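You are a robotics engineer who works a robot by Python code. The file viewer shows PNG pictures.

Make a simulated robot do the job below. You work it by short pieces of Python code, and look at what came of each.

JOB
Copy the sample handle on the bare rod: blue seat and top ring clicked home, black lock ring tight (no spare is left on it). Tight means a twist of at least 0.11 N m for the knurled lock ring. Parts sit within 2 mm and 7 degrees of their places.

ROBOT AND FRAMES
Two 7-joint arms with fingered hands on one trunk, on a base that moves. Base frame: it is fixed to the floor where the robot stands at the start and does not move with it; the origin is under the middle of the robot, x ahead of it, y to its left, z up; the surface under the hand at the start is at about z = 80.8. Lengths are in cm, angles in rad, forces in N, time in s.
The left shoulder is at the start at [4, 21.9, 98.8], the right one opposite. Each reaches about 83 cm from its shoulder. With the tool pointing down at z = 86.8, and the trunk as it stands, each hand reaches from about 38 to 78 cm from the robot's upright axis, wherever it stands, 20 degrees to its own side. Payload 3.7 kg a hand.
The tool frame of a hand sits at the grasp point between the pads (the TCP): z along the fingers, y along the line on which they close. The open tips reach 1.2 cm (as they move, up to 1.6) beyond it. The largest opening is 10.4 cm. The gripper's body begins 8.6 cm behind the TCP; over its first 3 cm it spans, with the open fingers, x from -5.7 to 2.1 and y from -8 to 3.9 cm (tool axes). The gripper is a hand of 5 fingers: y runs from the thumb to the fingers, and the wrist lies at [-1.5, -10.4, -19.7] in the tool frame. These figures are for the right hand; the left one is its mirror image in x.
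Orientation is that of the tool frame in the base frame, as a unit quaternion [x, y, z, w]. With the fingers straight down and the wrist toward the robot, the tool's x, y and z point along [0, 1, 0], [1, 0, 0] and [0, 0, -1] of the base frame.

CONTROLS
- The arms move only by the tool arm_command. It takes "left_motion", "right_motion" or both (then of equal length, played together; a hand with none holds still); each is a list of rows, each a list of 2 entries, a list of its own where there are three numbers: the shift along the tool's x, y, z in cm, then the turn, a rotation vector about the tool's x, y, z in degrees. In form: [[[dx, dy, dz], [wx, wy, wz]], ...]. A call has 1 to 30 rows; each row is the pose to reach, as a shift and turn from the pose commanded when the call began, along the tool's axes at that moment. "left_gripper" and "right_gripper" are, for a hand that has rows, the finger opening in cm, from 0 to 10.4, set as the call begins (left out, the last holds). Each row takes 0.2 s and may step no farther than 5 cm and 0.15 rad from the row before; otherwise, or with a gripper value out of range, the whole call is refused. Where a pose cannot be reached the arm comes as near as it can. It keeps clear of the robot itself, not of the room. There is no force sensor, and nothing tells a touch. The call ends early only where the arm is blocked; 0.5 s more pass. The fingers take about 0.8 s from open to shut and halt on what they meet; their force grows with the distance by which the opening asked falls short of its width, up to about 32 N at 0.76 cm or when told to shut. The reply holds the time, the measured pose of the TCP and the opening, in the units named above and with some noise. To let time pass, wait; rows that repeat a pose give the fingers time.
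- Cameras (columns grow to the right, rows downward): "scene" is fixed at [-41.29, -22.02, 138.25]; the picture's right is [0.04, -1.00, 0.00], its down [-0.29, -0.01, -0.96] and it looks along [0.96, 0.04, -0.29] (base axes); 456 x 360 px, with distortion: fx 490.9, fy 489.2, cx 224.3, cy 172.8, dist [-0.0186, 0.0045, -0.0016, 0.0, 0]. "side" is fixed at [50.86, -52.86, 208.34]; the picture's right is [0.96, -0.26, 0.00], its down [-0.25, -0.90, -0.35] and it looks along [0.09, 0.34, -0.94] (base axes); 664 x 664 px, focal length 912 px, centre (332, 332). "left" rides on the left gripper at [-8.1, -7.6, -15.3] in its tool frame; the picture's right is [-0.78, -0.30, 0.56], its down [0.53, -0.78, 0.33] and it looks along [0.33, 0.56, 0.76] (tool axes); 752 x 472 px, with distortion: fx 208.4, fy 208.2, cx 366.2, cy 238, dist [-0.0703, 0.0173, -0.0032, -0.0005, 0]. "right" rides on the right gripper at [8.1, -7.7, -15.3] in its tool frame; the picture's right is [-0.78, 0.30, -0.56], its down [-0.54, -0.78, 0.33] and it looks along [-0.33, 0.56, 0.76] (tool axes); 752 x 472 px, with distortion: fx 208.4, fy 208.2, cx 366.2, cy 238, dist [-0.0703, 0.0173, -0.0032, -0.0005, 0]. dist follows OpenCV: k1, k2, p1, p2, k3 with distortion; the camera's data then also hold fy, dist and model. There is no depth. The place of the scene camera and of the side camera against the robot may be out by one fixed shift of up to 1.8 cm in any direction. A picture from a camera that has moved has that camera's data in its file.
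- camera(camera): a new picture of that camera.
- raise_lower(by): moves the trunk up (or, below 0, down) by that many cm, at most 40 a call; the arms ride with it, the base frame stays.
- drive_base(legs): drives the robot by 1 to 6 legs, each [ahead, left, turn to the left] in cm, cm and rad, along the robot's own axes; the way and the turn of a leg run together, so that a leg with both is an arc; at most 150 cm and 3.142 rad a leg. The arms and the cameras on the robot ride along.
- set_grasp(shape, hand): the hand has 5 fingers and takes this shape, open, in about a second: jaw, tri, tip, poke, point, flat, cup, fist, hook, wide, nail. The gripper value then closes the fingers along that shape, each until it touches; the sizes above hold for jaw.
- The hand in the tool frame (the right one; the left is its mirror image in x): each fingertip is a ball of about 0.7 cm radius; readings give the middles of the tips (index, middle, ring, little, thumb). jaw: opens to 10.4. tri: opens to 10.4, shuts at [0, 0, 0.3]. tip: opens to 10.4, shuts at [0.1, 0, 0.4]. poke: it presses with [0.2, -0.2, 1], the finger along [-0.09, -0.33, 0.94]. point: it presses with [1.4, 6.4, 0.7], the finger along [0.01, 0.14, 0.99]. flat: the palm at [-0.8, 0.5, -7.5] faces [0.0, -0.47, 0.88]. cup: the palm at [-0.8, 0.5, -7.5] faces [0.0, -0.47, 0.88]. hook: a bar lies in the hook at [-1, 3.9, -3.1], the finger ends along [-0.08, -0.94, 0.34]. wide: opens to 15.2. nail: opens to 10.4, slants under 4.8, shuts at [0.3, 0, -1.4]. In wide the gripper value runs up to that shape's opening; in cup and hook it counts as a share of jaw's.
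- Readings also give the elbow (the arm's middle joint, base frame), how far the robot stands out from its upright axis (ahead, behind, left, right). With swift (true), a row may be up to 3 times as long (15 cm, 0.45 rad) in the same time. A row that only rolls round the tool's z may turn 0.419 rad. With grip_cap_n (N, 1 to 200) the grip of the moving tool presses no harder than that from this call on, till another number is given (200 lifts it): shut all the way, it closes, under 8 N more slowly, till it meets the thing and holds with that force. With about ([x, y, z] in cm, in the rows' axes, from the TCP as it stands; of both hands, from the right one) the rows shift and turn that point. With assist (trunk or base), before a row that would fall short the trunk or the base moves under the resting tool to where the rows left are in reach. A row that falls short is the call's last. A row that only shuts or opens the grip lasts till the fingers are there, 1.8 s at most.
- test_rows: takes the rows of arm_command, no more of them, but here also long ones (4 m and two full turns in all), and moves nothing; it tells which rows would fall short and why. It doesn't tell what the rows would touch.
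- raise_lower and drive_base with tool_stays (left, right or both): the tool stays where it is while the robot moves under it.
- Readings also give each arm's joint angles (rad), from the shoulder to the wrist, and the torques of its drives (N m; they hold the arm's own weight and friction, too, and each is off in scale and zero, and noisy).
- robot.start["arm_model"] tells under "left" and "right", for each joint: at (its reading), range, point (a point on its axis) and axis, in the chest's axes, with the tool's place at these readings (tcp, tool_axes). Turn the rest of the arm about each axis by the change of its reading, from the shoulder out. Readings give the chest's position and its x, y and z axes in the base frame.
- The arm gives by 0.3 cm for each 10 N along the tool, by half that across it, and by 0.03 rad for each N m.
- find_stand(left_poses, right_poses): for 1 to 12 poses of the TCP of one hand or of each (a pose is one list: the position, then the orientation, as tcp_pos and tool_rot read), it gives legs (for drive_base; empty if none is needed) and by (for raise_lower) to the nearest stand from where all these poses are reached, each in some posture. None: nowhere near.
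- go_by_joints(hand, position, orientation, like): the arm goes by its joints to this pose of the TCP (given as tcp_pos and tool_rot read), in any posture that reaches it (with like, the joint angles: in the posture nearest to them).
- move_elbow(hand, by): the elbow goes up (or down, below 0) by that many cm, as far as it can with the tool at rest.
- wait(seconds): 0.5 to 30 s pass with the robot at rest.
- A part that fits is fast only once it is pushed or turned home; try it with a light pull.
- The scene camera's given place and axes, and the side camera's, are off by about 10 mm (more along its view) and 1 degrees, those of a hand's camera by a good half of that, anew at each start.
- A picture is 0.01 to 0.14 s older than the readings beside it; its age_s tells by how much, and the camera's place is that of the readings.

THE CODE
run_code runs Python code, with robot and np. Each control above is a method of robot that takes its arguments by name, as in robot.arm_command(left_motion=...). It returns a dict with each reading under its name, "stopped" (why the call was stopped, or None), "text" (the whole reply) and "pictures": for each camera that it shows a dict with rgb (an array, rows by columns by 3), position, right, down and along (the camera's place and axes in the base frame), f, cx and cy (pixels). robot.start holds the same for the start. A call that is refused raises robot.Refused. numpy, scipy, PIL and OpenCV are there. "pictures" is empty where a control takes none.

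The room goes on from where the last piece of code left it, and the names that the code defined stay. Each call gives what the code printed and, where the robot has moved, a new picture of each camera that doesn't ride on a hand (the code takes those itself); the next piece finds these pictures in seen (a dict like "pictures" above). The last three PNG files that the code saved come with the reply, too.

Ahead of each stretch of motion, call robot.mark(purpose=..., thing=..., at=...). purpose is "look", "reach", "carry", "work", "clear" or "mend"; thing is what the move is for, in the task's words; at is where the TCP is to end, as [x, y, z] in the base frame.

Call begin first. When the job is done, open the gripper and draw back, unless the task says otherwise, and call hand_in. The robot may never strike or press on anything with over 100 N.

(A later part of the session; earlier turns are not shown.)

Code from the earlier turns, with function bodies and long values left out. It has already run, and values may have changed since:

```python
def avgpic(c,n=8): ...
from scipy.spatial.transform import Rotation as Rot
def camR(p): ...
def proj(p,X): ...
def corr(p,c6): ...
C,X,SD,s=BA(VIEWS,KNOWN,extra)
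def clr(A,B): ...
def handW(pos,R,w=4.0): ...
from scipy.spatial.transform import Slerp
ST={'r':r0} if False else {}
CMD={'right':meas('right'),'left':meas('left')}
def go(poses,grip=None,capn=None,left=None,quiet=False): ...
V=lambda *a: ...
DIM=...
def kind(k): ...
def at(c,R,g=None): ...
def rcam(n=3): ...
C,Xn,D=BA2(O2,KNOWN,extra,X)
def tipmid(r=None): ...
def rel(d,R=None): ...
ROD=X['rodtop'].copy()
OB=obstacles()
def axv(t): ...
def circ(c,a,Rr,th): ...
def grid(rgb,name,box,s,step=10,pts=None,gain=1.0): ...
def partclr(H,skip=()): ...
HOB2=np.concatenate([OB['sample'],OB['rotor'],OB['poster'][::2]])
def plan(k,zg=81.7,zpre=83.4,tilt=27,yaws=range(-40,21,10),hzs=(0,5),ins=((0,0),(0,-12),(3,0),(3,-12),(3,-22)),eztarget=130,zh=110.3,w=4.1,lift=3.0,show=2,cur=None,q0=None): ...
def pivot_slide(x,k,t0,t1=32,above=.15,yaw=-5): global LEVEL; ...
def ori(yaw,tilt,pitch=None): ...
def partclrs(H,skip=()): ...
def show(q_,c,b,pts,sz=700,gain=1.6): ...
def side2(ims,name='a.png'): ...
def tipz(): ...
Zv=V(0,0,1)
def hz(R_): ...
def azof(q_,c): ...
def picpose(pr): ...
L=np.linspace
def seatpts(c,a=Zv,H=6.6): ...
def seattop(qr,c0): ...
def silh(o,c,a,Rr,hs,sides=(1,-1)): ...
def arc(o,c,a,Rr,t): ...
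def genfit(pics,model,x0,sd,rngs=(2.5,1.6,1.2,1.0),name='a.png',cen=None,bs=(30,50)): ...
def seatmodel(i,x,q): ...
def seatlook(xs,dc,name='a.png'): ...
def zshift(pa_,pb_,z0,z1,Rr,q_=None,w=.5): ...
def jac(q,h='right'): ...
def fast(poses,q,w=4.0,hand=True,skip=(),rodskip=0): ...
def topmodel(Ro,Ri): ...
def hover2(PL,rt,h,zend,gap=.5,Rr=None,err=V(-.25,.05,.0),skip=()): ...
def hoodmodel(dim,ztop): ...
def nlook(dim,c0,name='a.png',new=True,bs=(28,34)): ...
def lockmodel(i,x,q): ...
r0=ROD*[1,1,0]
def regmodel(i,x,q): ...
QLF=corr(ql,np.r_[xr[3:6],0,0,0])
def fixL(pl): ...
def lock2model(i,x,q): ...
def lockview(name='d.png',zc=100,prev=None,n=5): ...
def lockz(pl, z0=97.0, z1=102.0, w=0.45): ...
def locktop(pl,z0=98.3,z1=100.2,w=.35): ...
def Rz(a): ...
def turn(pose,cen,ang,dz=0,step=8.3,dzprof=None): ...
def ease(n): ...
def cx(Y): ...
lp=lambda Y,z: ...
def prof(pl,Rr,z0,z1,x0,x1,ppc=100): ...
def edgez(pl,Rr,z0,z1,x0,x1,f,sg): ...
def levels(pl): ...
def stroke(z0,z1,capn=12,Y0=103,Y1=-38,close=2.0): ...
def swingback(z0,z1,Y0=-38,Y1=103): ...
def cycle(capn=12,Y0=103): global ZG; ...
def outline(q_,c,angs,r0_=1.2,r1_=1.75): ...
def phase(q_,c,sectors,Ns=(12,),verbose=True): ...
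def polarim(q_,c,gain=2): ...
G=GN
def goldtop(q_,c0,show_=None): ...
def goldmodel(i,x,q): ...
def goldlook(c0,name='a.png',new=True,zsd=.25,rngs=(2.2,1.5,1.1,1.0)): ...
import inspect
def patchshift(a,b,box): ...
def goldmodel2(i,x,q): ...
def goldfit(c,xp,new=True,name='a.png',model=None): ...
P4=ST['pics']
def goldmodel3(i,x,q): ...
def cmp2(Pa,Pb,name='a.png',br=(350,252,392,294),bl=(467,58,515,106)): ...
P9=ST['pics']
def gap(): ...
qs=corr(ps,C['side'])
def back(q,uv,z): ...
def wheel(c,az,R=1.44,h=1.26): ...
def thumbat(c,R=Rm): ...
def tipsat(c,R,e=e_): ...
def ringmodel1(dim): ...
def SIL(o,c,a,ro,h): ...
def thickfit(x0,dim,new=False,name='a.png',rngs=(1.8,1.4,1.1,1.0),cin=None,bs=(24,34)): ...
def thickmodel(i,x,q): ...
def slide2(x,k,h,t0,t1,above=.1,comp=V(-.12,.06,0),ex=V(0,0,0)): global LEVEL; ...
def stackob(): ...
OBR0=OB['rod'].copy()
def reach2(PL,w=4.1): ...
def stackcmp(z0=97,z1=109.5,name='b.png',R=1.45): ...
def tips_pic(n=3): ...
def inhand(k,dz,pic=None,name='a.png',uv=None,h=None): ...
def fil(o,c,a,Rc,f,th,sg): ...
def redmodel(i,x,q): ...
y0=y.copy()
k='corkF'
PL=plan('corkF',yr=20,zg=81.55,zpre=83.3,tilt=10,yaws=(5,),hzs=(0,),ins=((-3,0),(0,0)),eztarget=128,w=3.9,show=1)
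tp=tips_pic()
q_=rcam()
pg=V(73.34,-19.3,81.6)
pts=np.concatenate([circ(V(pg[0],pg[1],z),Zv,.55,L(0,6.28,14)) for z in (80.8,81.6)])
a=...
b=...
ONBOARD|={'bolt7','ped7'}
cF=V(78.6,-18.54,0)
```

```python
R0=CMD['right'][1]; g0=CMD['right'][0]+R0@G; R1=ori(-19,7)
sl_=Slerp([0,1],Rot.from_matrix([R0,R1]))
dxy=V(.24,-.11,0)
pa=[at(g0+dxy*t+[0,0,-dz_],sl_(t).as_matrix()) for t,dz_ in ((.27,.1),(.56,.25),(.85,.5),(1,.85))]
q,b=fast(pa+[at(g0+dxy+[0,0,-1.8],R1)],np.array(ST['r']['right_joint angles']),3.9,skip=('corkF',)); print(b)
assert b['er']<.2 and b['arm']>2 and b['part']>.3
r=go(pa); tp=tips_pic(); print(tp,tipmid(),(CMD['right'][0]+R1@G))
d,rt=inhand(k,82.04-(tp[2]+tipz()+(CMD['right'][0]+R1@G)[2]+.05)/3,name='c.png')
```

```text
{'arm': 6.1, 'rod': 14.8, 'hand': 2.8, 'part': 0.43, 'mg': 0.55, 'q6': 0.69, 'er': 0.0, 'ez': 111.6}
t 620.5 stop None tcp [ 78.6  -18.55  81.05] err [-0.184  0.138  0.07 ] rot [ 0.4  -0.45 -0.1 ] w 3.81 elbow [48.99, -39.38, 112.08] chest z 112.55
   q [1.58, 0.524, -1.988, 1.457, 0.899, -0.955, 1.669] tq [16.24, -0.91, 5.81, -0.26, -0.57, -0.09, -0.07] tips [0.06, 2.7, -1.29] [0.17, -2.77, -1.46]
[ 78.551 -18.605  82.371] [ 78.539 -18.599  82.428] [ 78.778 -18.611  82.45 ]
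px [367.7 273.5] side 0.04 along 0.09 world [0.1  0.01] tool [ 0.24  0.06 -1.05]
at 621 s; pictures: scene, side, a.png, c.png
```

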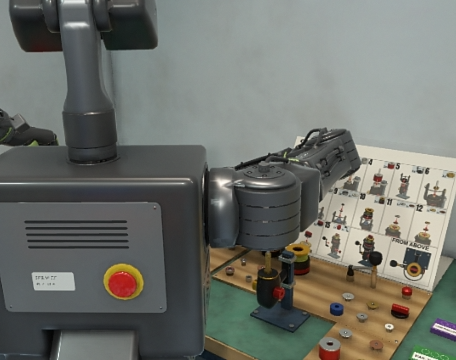

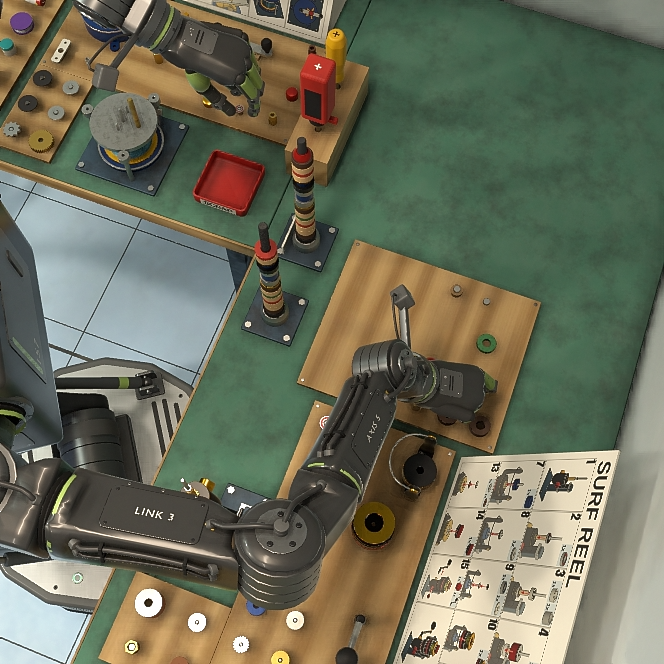

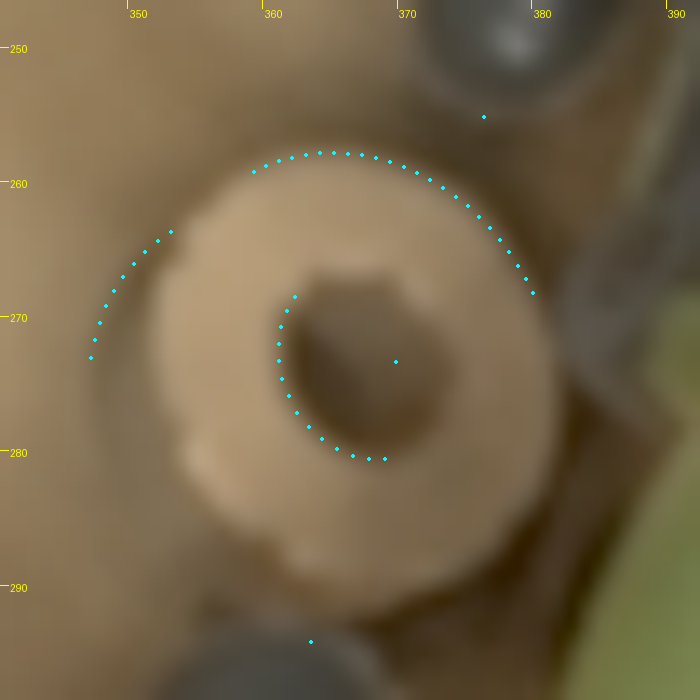

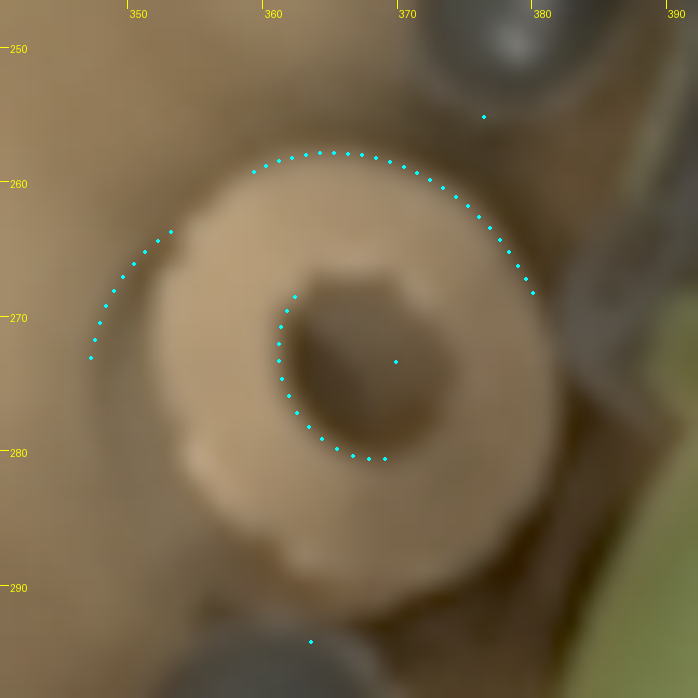

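```python
r=go([rel([.06,0,-.5]),rel([.08,0,-.88])]); tp=tips_pic(); print(tp,tipmid(),(CMD['right'][0]+R1@G))
zt=(tp[2]+tipz()+(CMD['right'][0]+R1@G)[2]+.03)/3
d,rt=inhand(k,82.04-zt,name='c.png')
if abs(d@hz(R1)[0])<.13 and abs(d@hz(R1)[1])<.3 and 81.45<zt<81.7:
    r=go([CMD['right']]*2,grip=1.9,capn=6); print('gap',gap()); pa0=rcam(); d,rt=inhand(k,82.04-zt,name='c.png')
```

```text
t 621.2 stop None tcp [ 78.64 -18.7   80.14] err [-0.224 -0.012  0.04 ] rot [ 0.17 -0.35  0.15] w 3.97 elbow [49.16, -39.09, 111.6] chest z 112.56
   q [1.56, 0.518, -1.99, 1.44, 0.885, -0.942, 1.67] tq [15.39, -0.85, 5.42, 0.0, -0.52, -0.01, -0.03] tips [0.06, 2.7, -1.29] [0.17, -2.77, -1.46]
[ 78.596 -18.7    81.464] [ 78.581 -18.743  81.518] [ 78.858 -18.611  81.57 ]
px [372.  271.3] side 0.08 along -0.01 world [0.02 0.08] tool [ 0.4  -0.03 -1.95]
t 622.1 stop None tcp [ 78.65 -18.72  80.1 ] err [-0.214 -0.032 -0.   ] rot [ 0.18 -0.34  0.06] w 2.54 elbow [49.16, -39.09, 111.6] chest z 112.55
   q [1.56, 0.517, -1.99, 1.44, 0.887, -0.941, 1.67] tq [15.85, -0.48, 5.47, 0.45, -0.69, -0.01, 0.03] tips [0.23, 1.87, -1.41] [0.23, -2.17, -1.5]
gap 4.041002350902557
px [371.6 271.4] side 0.11 along -0.02 world [0.01 0.11] tool [ 0.42 -0.05 -1.94]
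at 622 s; pictures: scene, side, a.png, c.png
```

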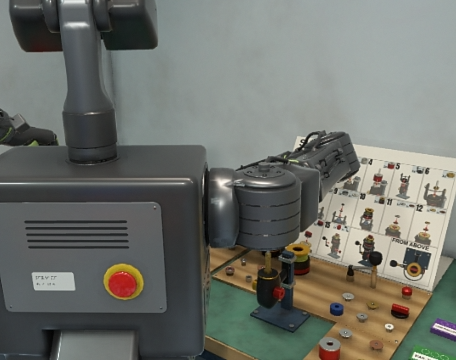

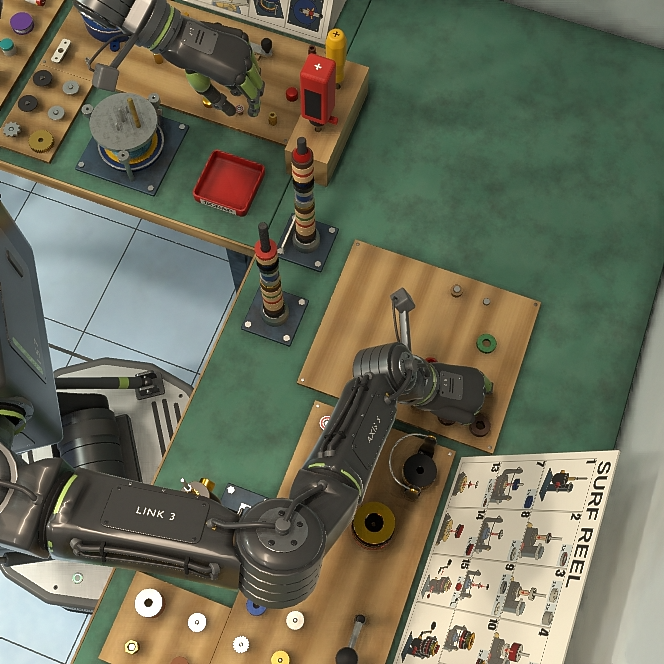

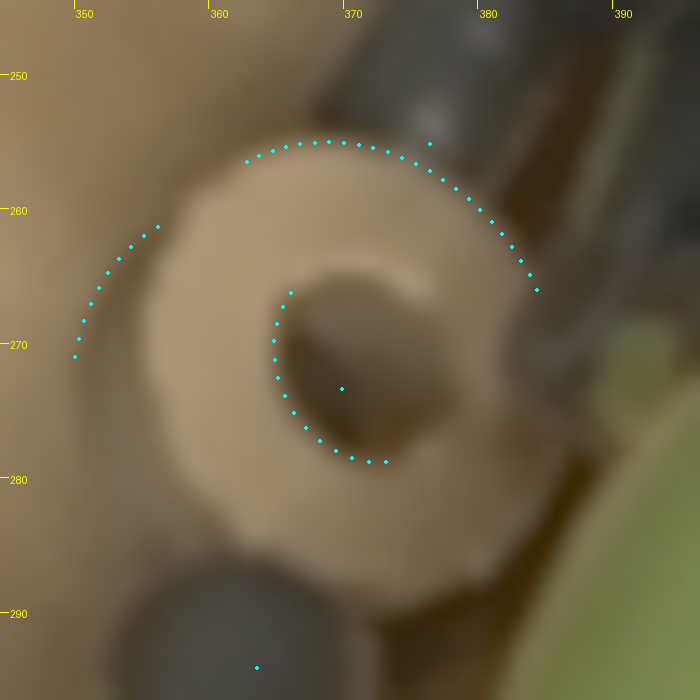

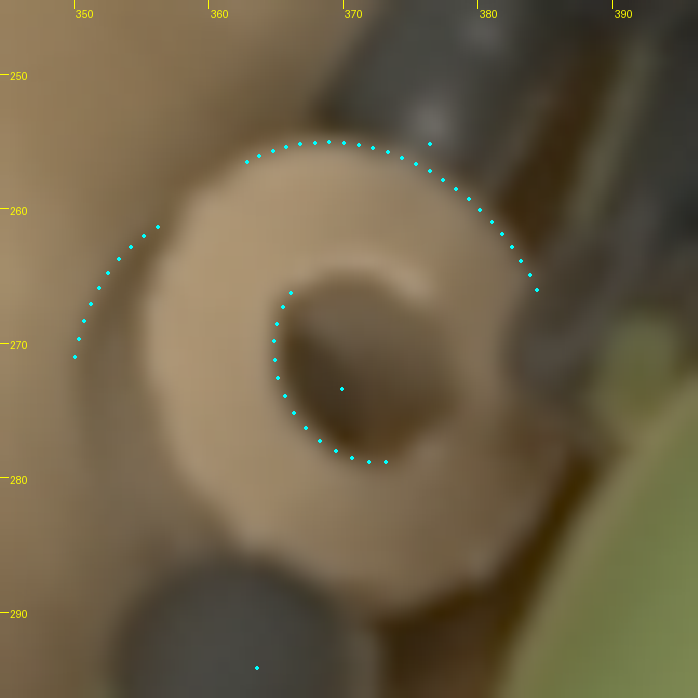

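```python
PL['lift']=3.5; h=1.24; rt=V(.40,-.05,-1.92); LEVEL=102.8
r=hover2(PL,rt,h,LEVEL+h,gap=.55,Rr=ori(18,7),err=V(-.2,.03,-.2))
print('gap',gap())
ST['pics']=(avgpic('right',4),avgpic('left',4))
pp,Rp=picpose(ST['pics'][0]); c0=pp+Rp@rt; print(c0-ROD)
side2([show(corr(ST['pics'][0],C['right']),c0,26,None,700,1.5),show(fixL(ST['pics'][1]),c0,34,arc(QLF['position'],c0,Zv,1.45,L(-3.1,3.1,30))[0],700,1.5)],'b.png')
```

```text
18 {'arm': 6.4, 'rod': 3.2, 'hand': 2.7, 'part': 1.36, 'mg': 0.51, 'q6': 0.95, 'er': 0.0, 'ez': 127.0} over top 2.3
t 626.1 stop None tcp [ 56.94  -0.27 109.01] err [-0.23   0.079  0.086] rot [0.19 0.22 0.2 ] w 2.14 elbow [46.24, -36.64, 127.34] chest z 112.24
   q [2.108, 0.442, -1.571, 2.009, 1.51, -1.285, 1.382] tq [11.28, -0.5, 5.41, -2.21, -0.62, 0.15, -0.02] tips [0.32, 1.79, -1.27] [0.33, -2.02, -1.49]
gap 3.8163595218480135
[-0.127  0.069  1.957]
at 626 s; pictures: scene, side, a.png, b.png
```

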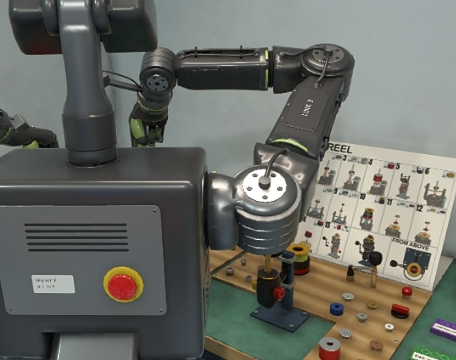

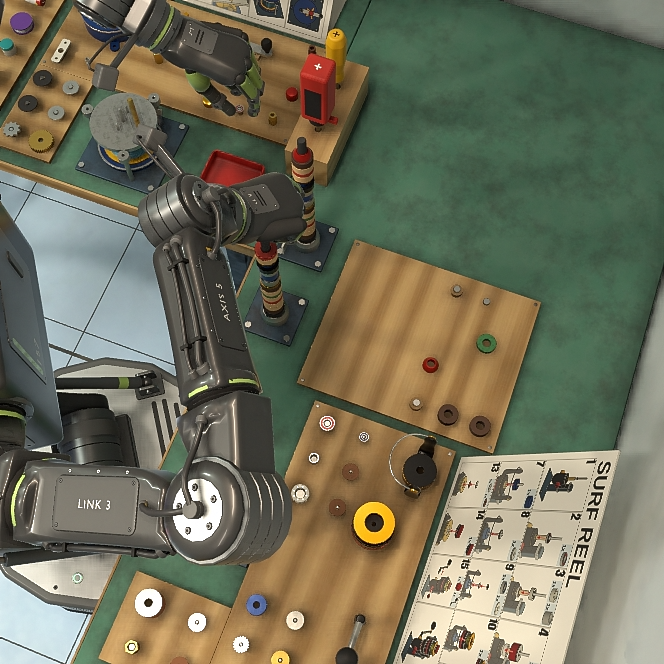

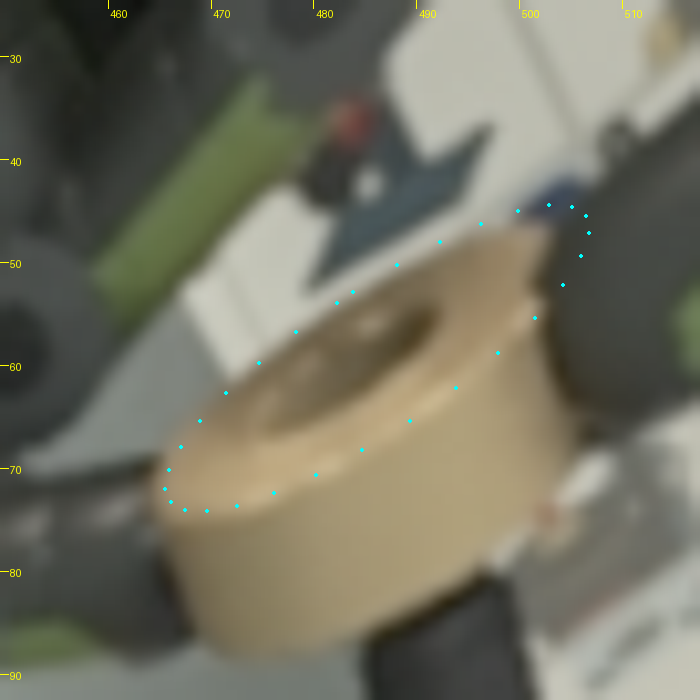

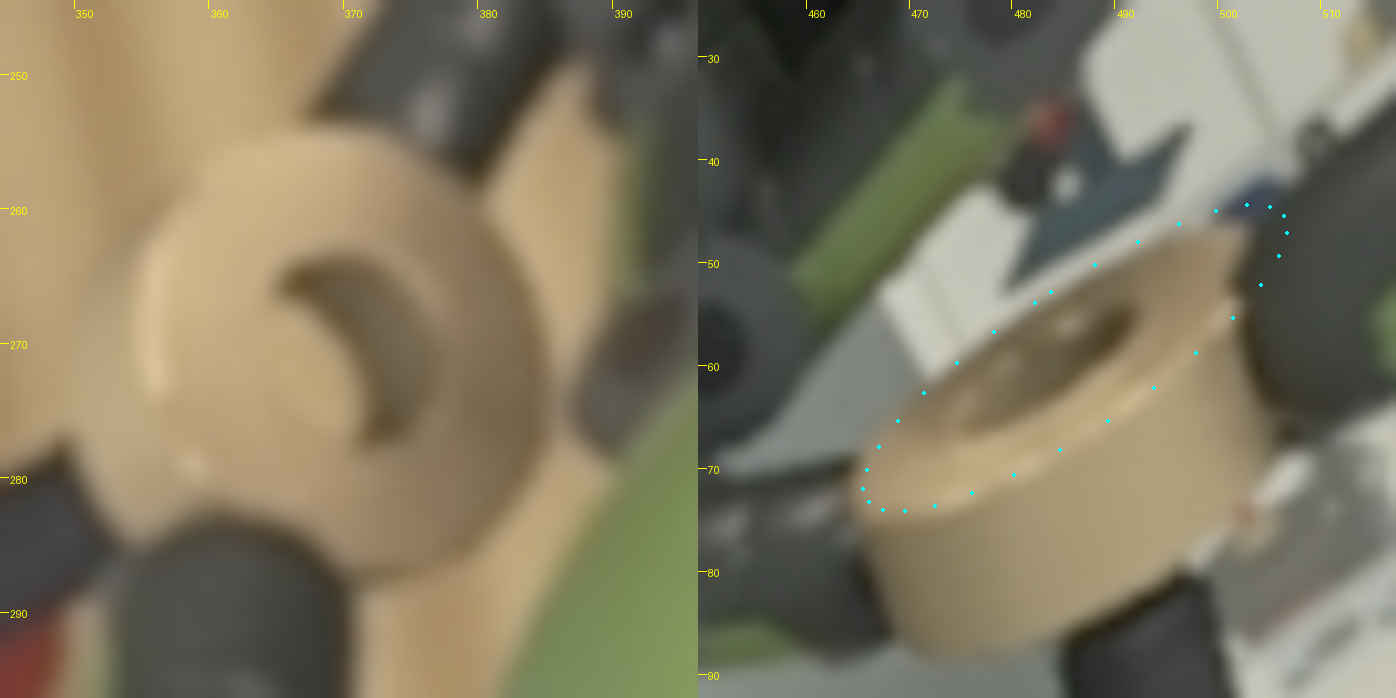

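```python
TM=dict(holeb=True,rod=0,f=.08,g=.05,sil=(105.3,107.2))
q_=corr(ST['pics'][0],C['right']); cin=camR(q_)@(back(q_,V(370.6,270.8),c0[2])-np.array(q_['position']))
for z in (108.9,108,107,106,105): print(z,proj(q_,V(*ROD[:2],z)))
TM['sil']=(105.5,107.0)
for d in ((0.1,0.05,0),(.2,.1,0),(.15,.0,.05)):
    y=redfit(np.r_[c0+V(*d),0,0],(1.44,.62,1.28),cin=cin,rngs=(2.4,1.8,1.3,1.0),bs=(32,36))
```

```text
108.9 [[362.746 276.864]]
108 [[358.514 279.196]]
107 [[354.166 281.589]]
106 [[350.149 283.795]]
105 [[346.43  285.836]]
bottom off [0.031 0.09 ] gap 0.70 tilt [-0.1 -0.7] dims [1.43 0.64 1.26 0.53] cam [-0.01  0.07  0.02] sd [0.023 0.02  0.014] cost 35 [73. 75.]
bottom off [0.034 0.089] gap 0.70 tilt [-0.1 -0.6] dims [1.43 0.64 1.26 0.53] cam [-0.02  0.16 -0.01] sd [0.023 0.02  0.014] cost 36 [73. 75.]
bottom off [0.035 0.087] gap 0.70 tilt [-0.1 -0.7] dims [1.43 0.64 1.26 0.53] cam [-0.09  0.08  0.02] sd [0.023 0.02  0.014] cost 36 [73. 75.]
at 626 s; pictures: a.png
```

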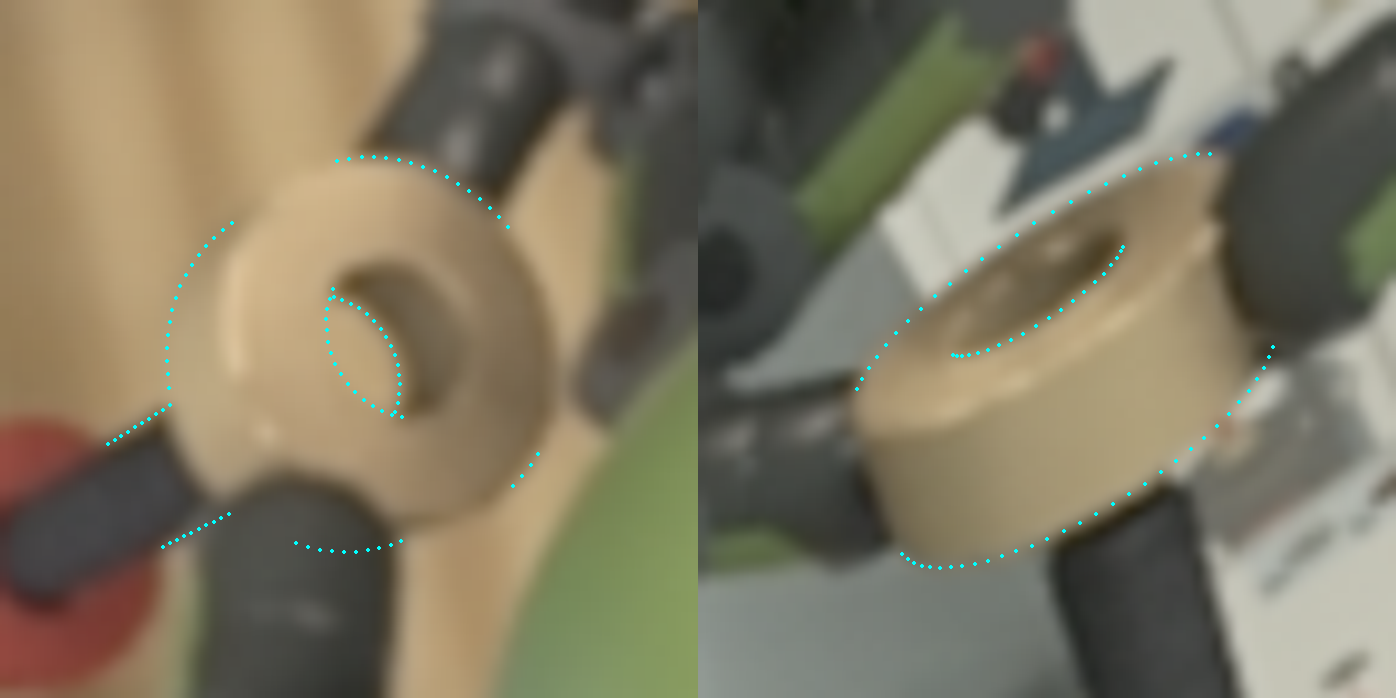

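```python
exec(inspect.getsource(redmodel).replace("L(1.75,2.0,4)","L(1.75,TM.get('far',2.0),TM.get('nf',4))").replace("L(.8,1.45,10)","L(TM.get('nr',.8),1.45,6)"))
TM.update(far=2.8,nf=16,nr=1.3,sil=(104.8,106.4))
y=redfit(y,(1.44,.63,1.26),cin=cin,bs=(32,36),name=None); cin=ST['cin']
y0=y.copy(); bot=y[:3]-y[7]*axv(y[3:5]); d=V(ROD[0]-bot[0],ROD[1]-bot[1],-.58)
r=go([rel(d*[.85,.85,.55]),rel(d)],quiet=True)
TM.update(rod=.6,sil=(104.6,106.0))
y=redfit(np.r_[y0[:3]+d,y0[3:5]],(1.44,.63,1.26),new=True,cin=cin,bs=(30,34),name=None)
y=redfit(y,(1.44,.63,1.26),cin=cin,bs=(30,36))
```

```text
Traceback (most recent call last):
  File "code420", line 1, in <module>
    exec(inspect.getsource(redmodel).replace("L(1.75,2.0,4)","L(1.75,TM.get('far',2.0),TM.get('nf',4))").replace("L(.8,1.45,10)","L(TM.get('nr',.8),1.45,6)"))
         ~~~~~~~~~~~~~~~~~^^^^^^^^^^
OSError: could not get source code
at 626 s; pictures: none, as the robot has not moved
```

```python
def redmodel(i,x,q):
    c=x[:3]; a=axv(x[3:5]); o=q['position']; ro,ri,h,rr_=x[5:9]; f=TM['f']; g=TM['g']
    if i==0:
        m=[fil(o,c-f*a,a,ro-f,f,np.r_[L(-2.9,-1.75,16),L(1.65,TM.get('far',2.0),TM.get('nf',4))],1),fil(o,c-(h-f)*a,a,ro-f,f,L(-1.45,-.05,18),1),fil(o,c-g*a,a,ri+g,g,L(-1.0,1.0,16),-1)]
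        if TM['holeb']: m.append(fil(o,c-(h-g)*a,a,ri+g,g,np.pi+L(-TM.get('hb',.95),TM.get('hb',.95),16),-1))
        if TM['rod']: m.append(arc(o,ROD-[0,0,.03],Zv,rr_,np.pi+L(-TM['rod'],TM['rod'],14)))
        if TM.get('sil'): m.append(silh(o,r0,Zv,.53,L(*TM['sil'],10)))
        return m
    return [fil(o,c-f*a,a,ro-f,f,np.pi+L(-1.2,1.3,26),1),fil(o,c-(h-f)*a,a,ro-f,f,L(-1.4,1.3,32),1),fil(o,c-g*a,a,ri+g,g,L(-1.3,1.3,20),-1),silh(o,c,a,ro,L(-h+.12,-h+.4,4),sides=(TM.get('side',1),))]
for s_ in (1,-1): print(s_,proj(QLF,silh(QLF['position'],y[:3],Zv,1.44,L(-1,-.9,2),sides=(s_,))[0])[0])
TM['side']=1 if proj(QLF,silh(QLF['position'],y[:3],Zv,1.44,L(-1,-.9,2),sides=(1,))[0])[0,0]<490 else -1
TM.update(far=2.8,nf=16,hb=.75,sil=(104.8,106.4))
y=redfit(y,(1.44,.63,1.26),cin=cin,bs=(32,36),name=None); cin=ST['cin']
y0=y.copy(); bot=y[:3]-y[7]*axv(y[3:5]); d=V(ROD[0]-bot[0],ROD[1]-bot[1],-.58); assert np.abs(d[:2]).max()<.2
r=go([rel(d*[.85,.85,.55]),rel(d)],quiet=True)
TM.update(rod=.6,sil=(104.6,106.0))
y=redfit(np.r_[y0[:3]+d,y0[3:5]],(1.44,.63,1.26),new=True,cin=cin,bs=(30,34),name=None)
y=redfit(y,(1.44,.63,1.26),cin=cin,bs=(30,36))
```

```text
1 [507.375  61.059]
-1 [468.435  84.713]
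bottom off [0.039 0.087] gap 0.70 tilt [-0.1 -0.8] dims [1.44 0.65 1.25 0.53] cam [-0.05  0.07  0.02] sd [0.023 0.02  0.014] cost 39 [88. 79.]
bottom off [0.092 0.02 ] gap -0.03 tilt [-0.4 -0.9] dims [1.44 0.64 1.27 0.52] cam [-0.03 -0.02  0.11] sd [0.016 0.015 0.013] cost 41 [110.  79.]
bottom off [0.093 0.022] gap -0.03 tilt [-0.4 -0.9] dims [1.43 0.64 1.27 0.53] cam [0.   0.   0.03] sd [0.016 0.015 0.013] cost 40 [110.  79.]
at 627 s; pictures: scene, side, a.png
```

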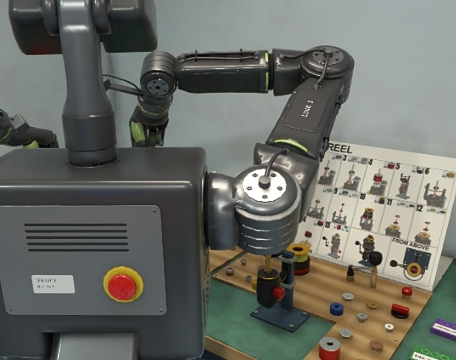

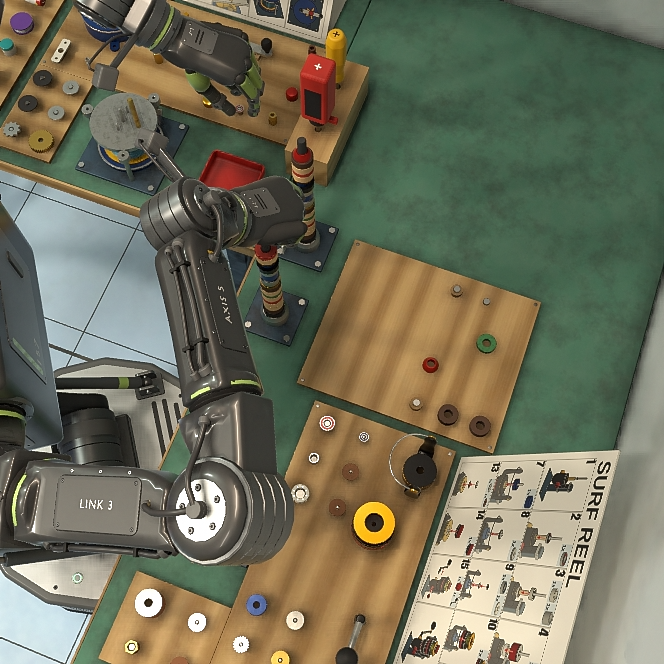

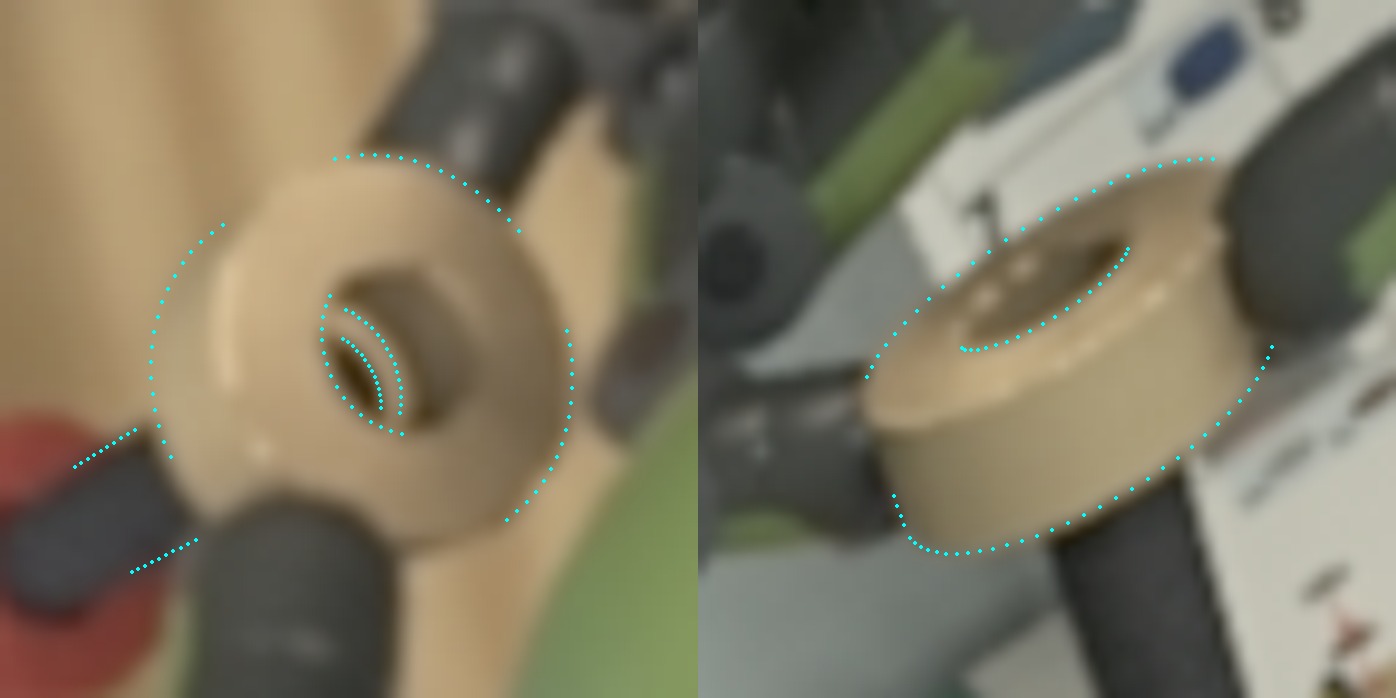

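```python
y0=y.copy(); d=V(-.09,-.02,-.5)
r=go([rel(d*[1,1,0]),rel(d*[1,1,.2]),rel(d*[1,1,.55]),rel(d)],quiet=True)
TM.update(holeb=False,rod=.8,sil=(104.3,105.6))
y=redfit(np.r_[y0[:3]+d,y0[3:5]],(1.44,.63,1.26),new=True,cin=cin,bs=(30,36)); print(gap())
```

```text
bottom off [-0.031 -0.028] gap -0.48 tilt [ 0.3 -0.3] dims [1.43 0.62 1.27 0.53] cam [0.03 0.01 0.01] sd [0.016 0.015 0.014] cost 31 [96. 80.]
3.8163595218480135
at 628 s; pictures: scene, side, a.png
```

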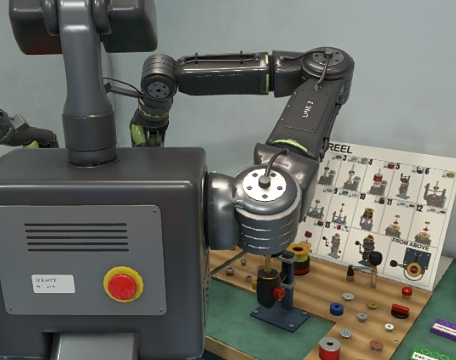

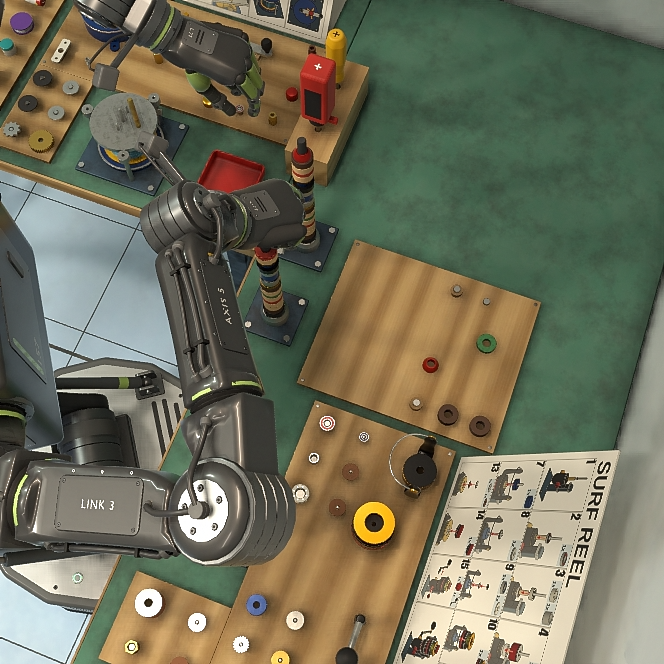

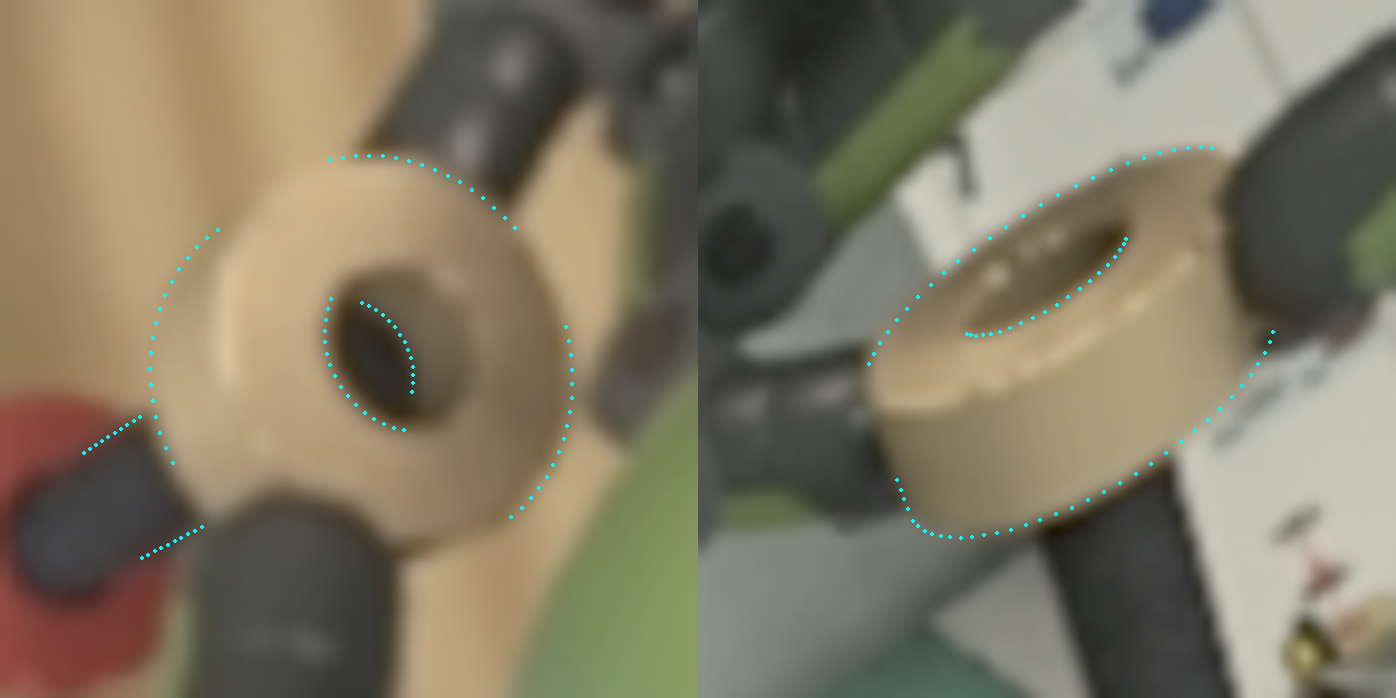

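```python
for t1 in (14,18,22): P=pivot_slide(y,'corkF',7,t1,above=.1)
r=slide2(y,'corkF',1.28,7,21,above=.1,comp=V(-.07,.05,0),ex=V(.025,.025,0))
```

```text
rod clearance [0.65, 0.59, 0.36, 0.24, 0.29, 0.38, 0.33, 0.37]
slide 5.54 {'arm': 11.3, 'rod': 99.0, 'hand': 99.0, 'part': 99.0, 'mg': 0.39, 'q6': 1.13, 'er': 0.0, 'ez': 122.7}
rod clearance [0.65, 0.59, 0.38, 0.3, 0.38, 0.45, 0.45, 0.44]
slide 5.54 {'arm': 11.1, 'rod': 99.0, 'hand': 99.0, 'part': 99.0, 'mg': 0.38, 'q6': 1.08, 'er': 0.0, 'ez': 121.6}
rod clearance [0.65, 0.59, 0.39, 0.36, 0.47, 0.51, 0.56, 0.51]
slide 5.54 {'arm': 10.9, 'rod': 99.0, 'hand': 99.0, 'part': 99.0, 'mg': 0.36, 'q6': 1.03, 'er': 0.0, 'ez': 120.6}
rod clearance [0.65, 0.59, 0.39, 0.35, 0.45, 0.5, 0.53, 0.5]
slide 5.50 {'arm': 11.0, 'rod': 99.0, 'hand': 99.0, 'part': 99.0, 'mg': 0.37, 'q6': 1.05, 'er': 0.0, 'ez': 120.9}
t 629.8 stop None tcp [ 56.76  -0.08 102.47] err [-0.162  0.03   0.148] rot [ 0.19  0.09 -0.03] w 2.15 elbow [47.2, -40.89, 120.7] chest z 112.3
   q [1.883, 0.583, -1.611, 2.157, 1.276, -1.061, 1.541] tq [11.18, -1.43, 5.52, 0.53, -0.15, 0.6, 0.01] tips [0.32, 1.79, -1.27] [0.23, -1.85, -1.55]
gap 3.6518625384863546
at 630 s; pictures: scene, side, c.png
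```

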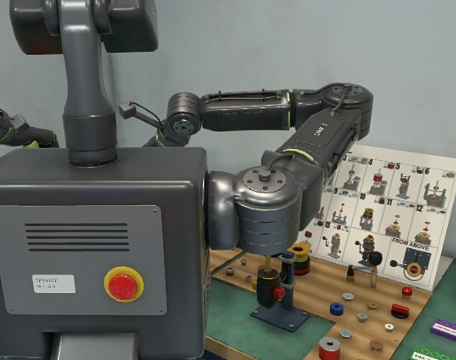

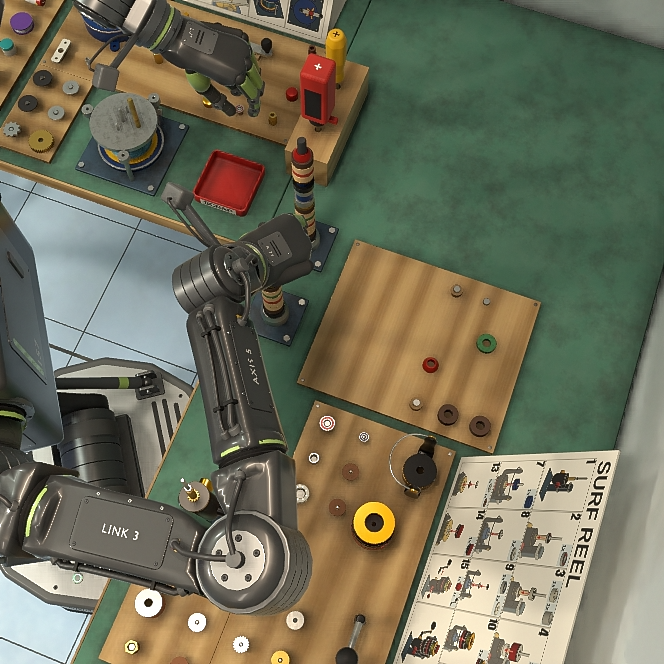

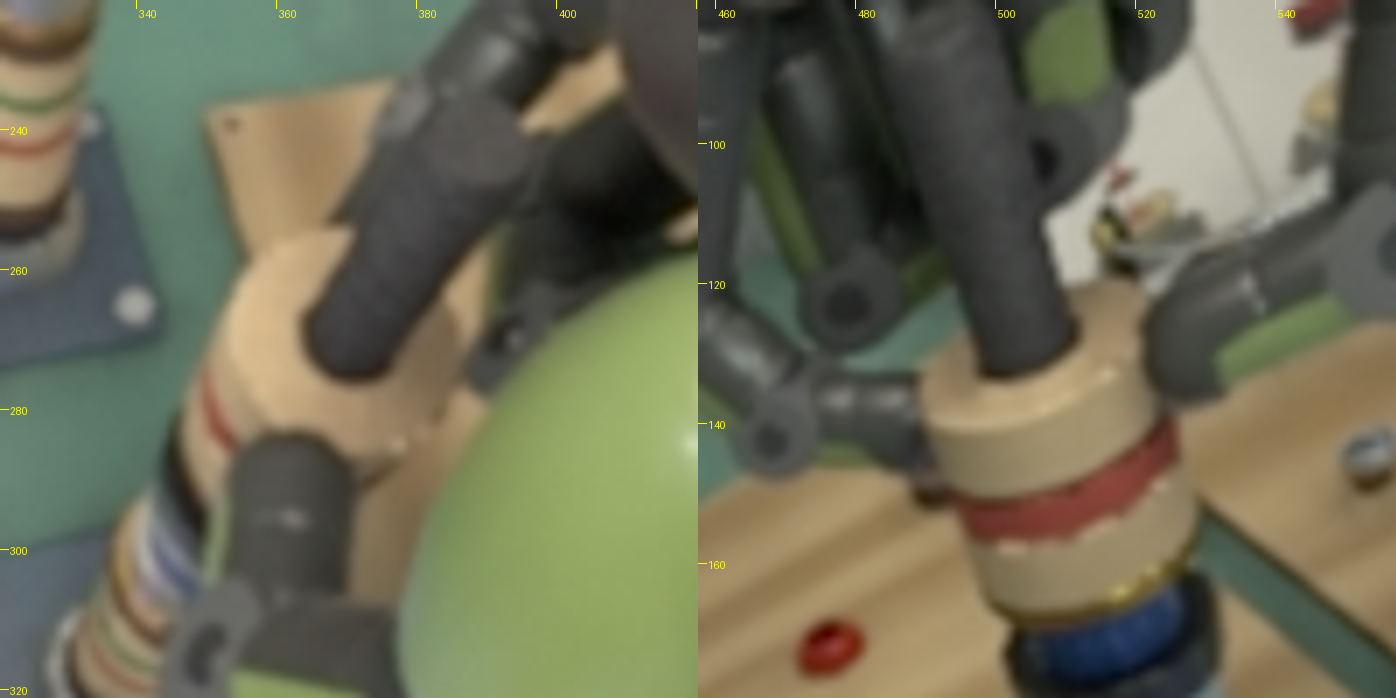

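```python
ONBOARD.discard('corkF'); print(LEVEL); OB['rod']=np.r_[OBR0,stackob()]
for kk in ('brown3','brown4'):
  print(kk,list(range(-20,111,10)))
  for tilt in (-10,-5,0,5,10):
    row=[]
    for yw in range(-20,111,10):
        p_,R_=at(V(*X[kk][:2],81.6),ori(yw,tilt)); H=handW(p_,R_,3.8)
        row.append('%5.2f/%4.1f'%(partclr(H,(kk,)),clr(H,HOB2)))
    print('%3d'%tilt,' '.join(row))
ps=avgpic('side',3); qs=corr(ps,C['side'])
near=HOB2[np.linalg.norm(HOB2[:,:2]-[77,-24],axis=1)<16]; print(len(near)); print(np.round(near[::3],1))
grid(ps['rgb'],'a.png',(370,350,530,510),6,step=0,pts=proj(qs,near[:,:3]),gain=1.5)
```

```text
104.08
brown3 [-20, -10, 0, 10, 20, 30, 40, 50, 60, 70, 80, 90, 100, 110]
-10 -0.22/ 1.4  0.21/ 1.9  0.72/ 1.8  0.98/ 1.1  1.28/ 0.4  1.36/-0.1  1.55/-0.6  1.71/-0.7  1.81/-0.5  1.88/-0.3  1.76/ 0.1  1.53/ 0.5  0.98/ 1.0  0.28/ 1.3
 -5 -0.25/ 1.2  0.17/ 1.4  0.61/ 1.5  0.82/ 0.8  1.06/ 0.1  1.10/-0.4  1.27/-0.6  1.42/-0.6  1.53/-0.3  1.60/ 0.1  1.74/ 0.6  1.53/ 1.0  0.94/ 1.0  0.22/ 1.4
  0 -0.28/ 0.7  0.13/ 1.0  0.47/ 1.1  0.66/ 0.4  0.82/-0.1  0.83/-0.6  0.99/-0.7  1.13/-0.4  1.24/ 0.0  1.31/ 0.5  1.47/ 1.1  1.51/ 1.0  0.89/ 1.0  0.16/ 1.2
  5 -0.31/ 0.2  0.09/ 0.7  0.33/ 0.7  0.50/ 0.1  0.56/-0.4  0.56/-0.7  0.70/-0.6  0.84/-0.2  0.94/ 0.4  1.02/ 1.0  1.20/ 1.3  1.48/ 1.0  0.83/ 0.8  0.10/ 1.1
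 10 -0.34/-0.2  0.05/ 0.3  0.19/ 0.4  0.29/-0.2  0.29/-0.6  0.29/-0.8  0.41/-0.5  0.54/-0.0  0.64/ 0.6  0.72/ 1.1  0.93/ 0.6  1.25/ 0.2  0.77/ 0.4  0.04/ 1.2
brown4 [-20, -10, 0, 10, 20, 30, 40, 50, 60, 70, 80, 90, 100, 110]
-10 -0.63/ 0.1 -0.11/ 0.3  0.60/ 0.6  1.30/ 1.1  1.85/ 1.0  2.30/ 0.3  2.74/-0.4  3.15/-0.6  3.20/-0.7  2.77/-0.7  2.24/-1.0  1.68/-0.9  1.07/-1.4  0.48/-2.1
 -5 -0.63/-0.2 -0.06/-0.0  0.66/ 0.4  1.33/ 0.9  1.86/ 0.9  2.30/ 0.2  2.74/-0.4  3.15/-0.6  3.20/-0.7  2.77/-0.9  2.29/-1.0  1.74/-1.5  1.16/-2.0  0.57/-2.3
  0 -0.63/-0.7 -0.02/-0.5  0.71/-0.1  1.36/ 0.3  1.86/ 0.1  2.31/-0.0  2.74/-0.5  3.15/-0.6  3.20/-0.7  2.77/-1.2  2.33/-1.7  1.79/-2.2  1.23/-2.5  0.65/-1.9
  5 -0.62/-1.3  0.03/-0.8  0.76/-0.3  1.39/-0.5  1.86/-0.7  2.31/-0.6  2.74/-1.2  3.16/-1.3  3.19/-1.4  2.77/-2.1  2.32/-2.6  1.83/-3.0  1.28/-2.3  0.73/-1.0
 10 -0.61/-1.9  0.08/-1.2  0.81/-0.5  1.41/-1.2  1.86/-1.3  2.31/-1.3  2.74/-2.0  3.16/-1.8  3.19/-2.4  2.76/-2.9  2.32/-3.6  1.86/-2.7  1.32/-1.4  0.77/ 0.0
86
[[ 72.8 -26.   81.    0.9]
 [ 72.8 -26.   83.7   0.9]
 [ 72.8 -26.   86.4   0.9]
 [ 68.2 -32.   81.9   0.9]
 [ 68.2 -32.   84.6   0.9]
 [ 68.2 -32.   87.3   0.9]
 [ 70.6 -29.   82.    2.6]
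 [ 71.1 -25.4  87.    0.4]
 [ 68.5 -24.5  87.    0.4]
 [ 67.3 -25.9  87.    0.4]
 [ 65.6 -28.   87.    0.4]
 [ 67.2 -30.4  87.    0.4]
 [ 65.6 -28.   87.    0.4]
 [ 78.9 -29.2  83.4   0.5]
 [ 81.2 -30.9  88.5   0.5]
 [ 83.6 -32.6  93.7   0.5]
 [ 86.  -34.3  98.8   0.5]
 [ 75.6 -30.5  80.    0.5]
 [ 77.9 -32.2  85.1   0.5]
 [ 80.3 -34.   90.3   0.5]
 [ 82.6 -35.7  95.4   0.5]
 [ 85.  -37.4 100.5   0.5]
 [ 75.4 -34.1  83.4   0.5]
 [ 77.8 -35.8  88.5   0.5]
 [ 80.1 -37.5  93.7   0.5]
 [ 72.1 -35.4  80.    0.5]
 [ 74.4 -37.1  85.1   0.5]
 [ 76.8 -38.8  90.3   0.5]
 [ 71.1 -38.4  81.7   0.5]]
at 630 s; pictures: a.png
```

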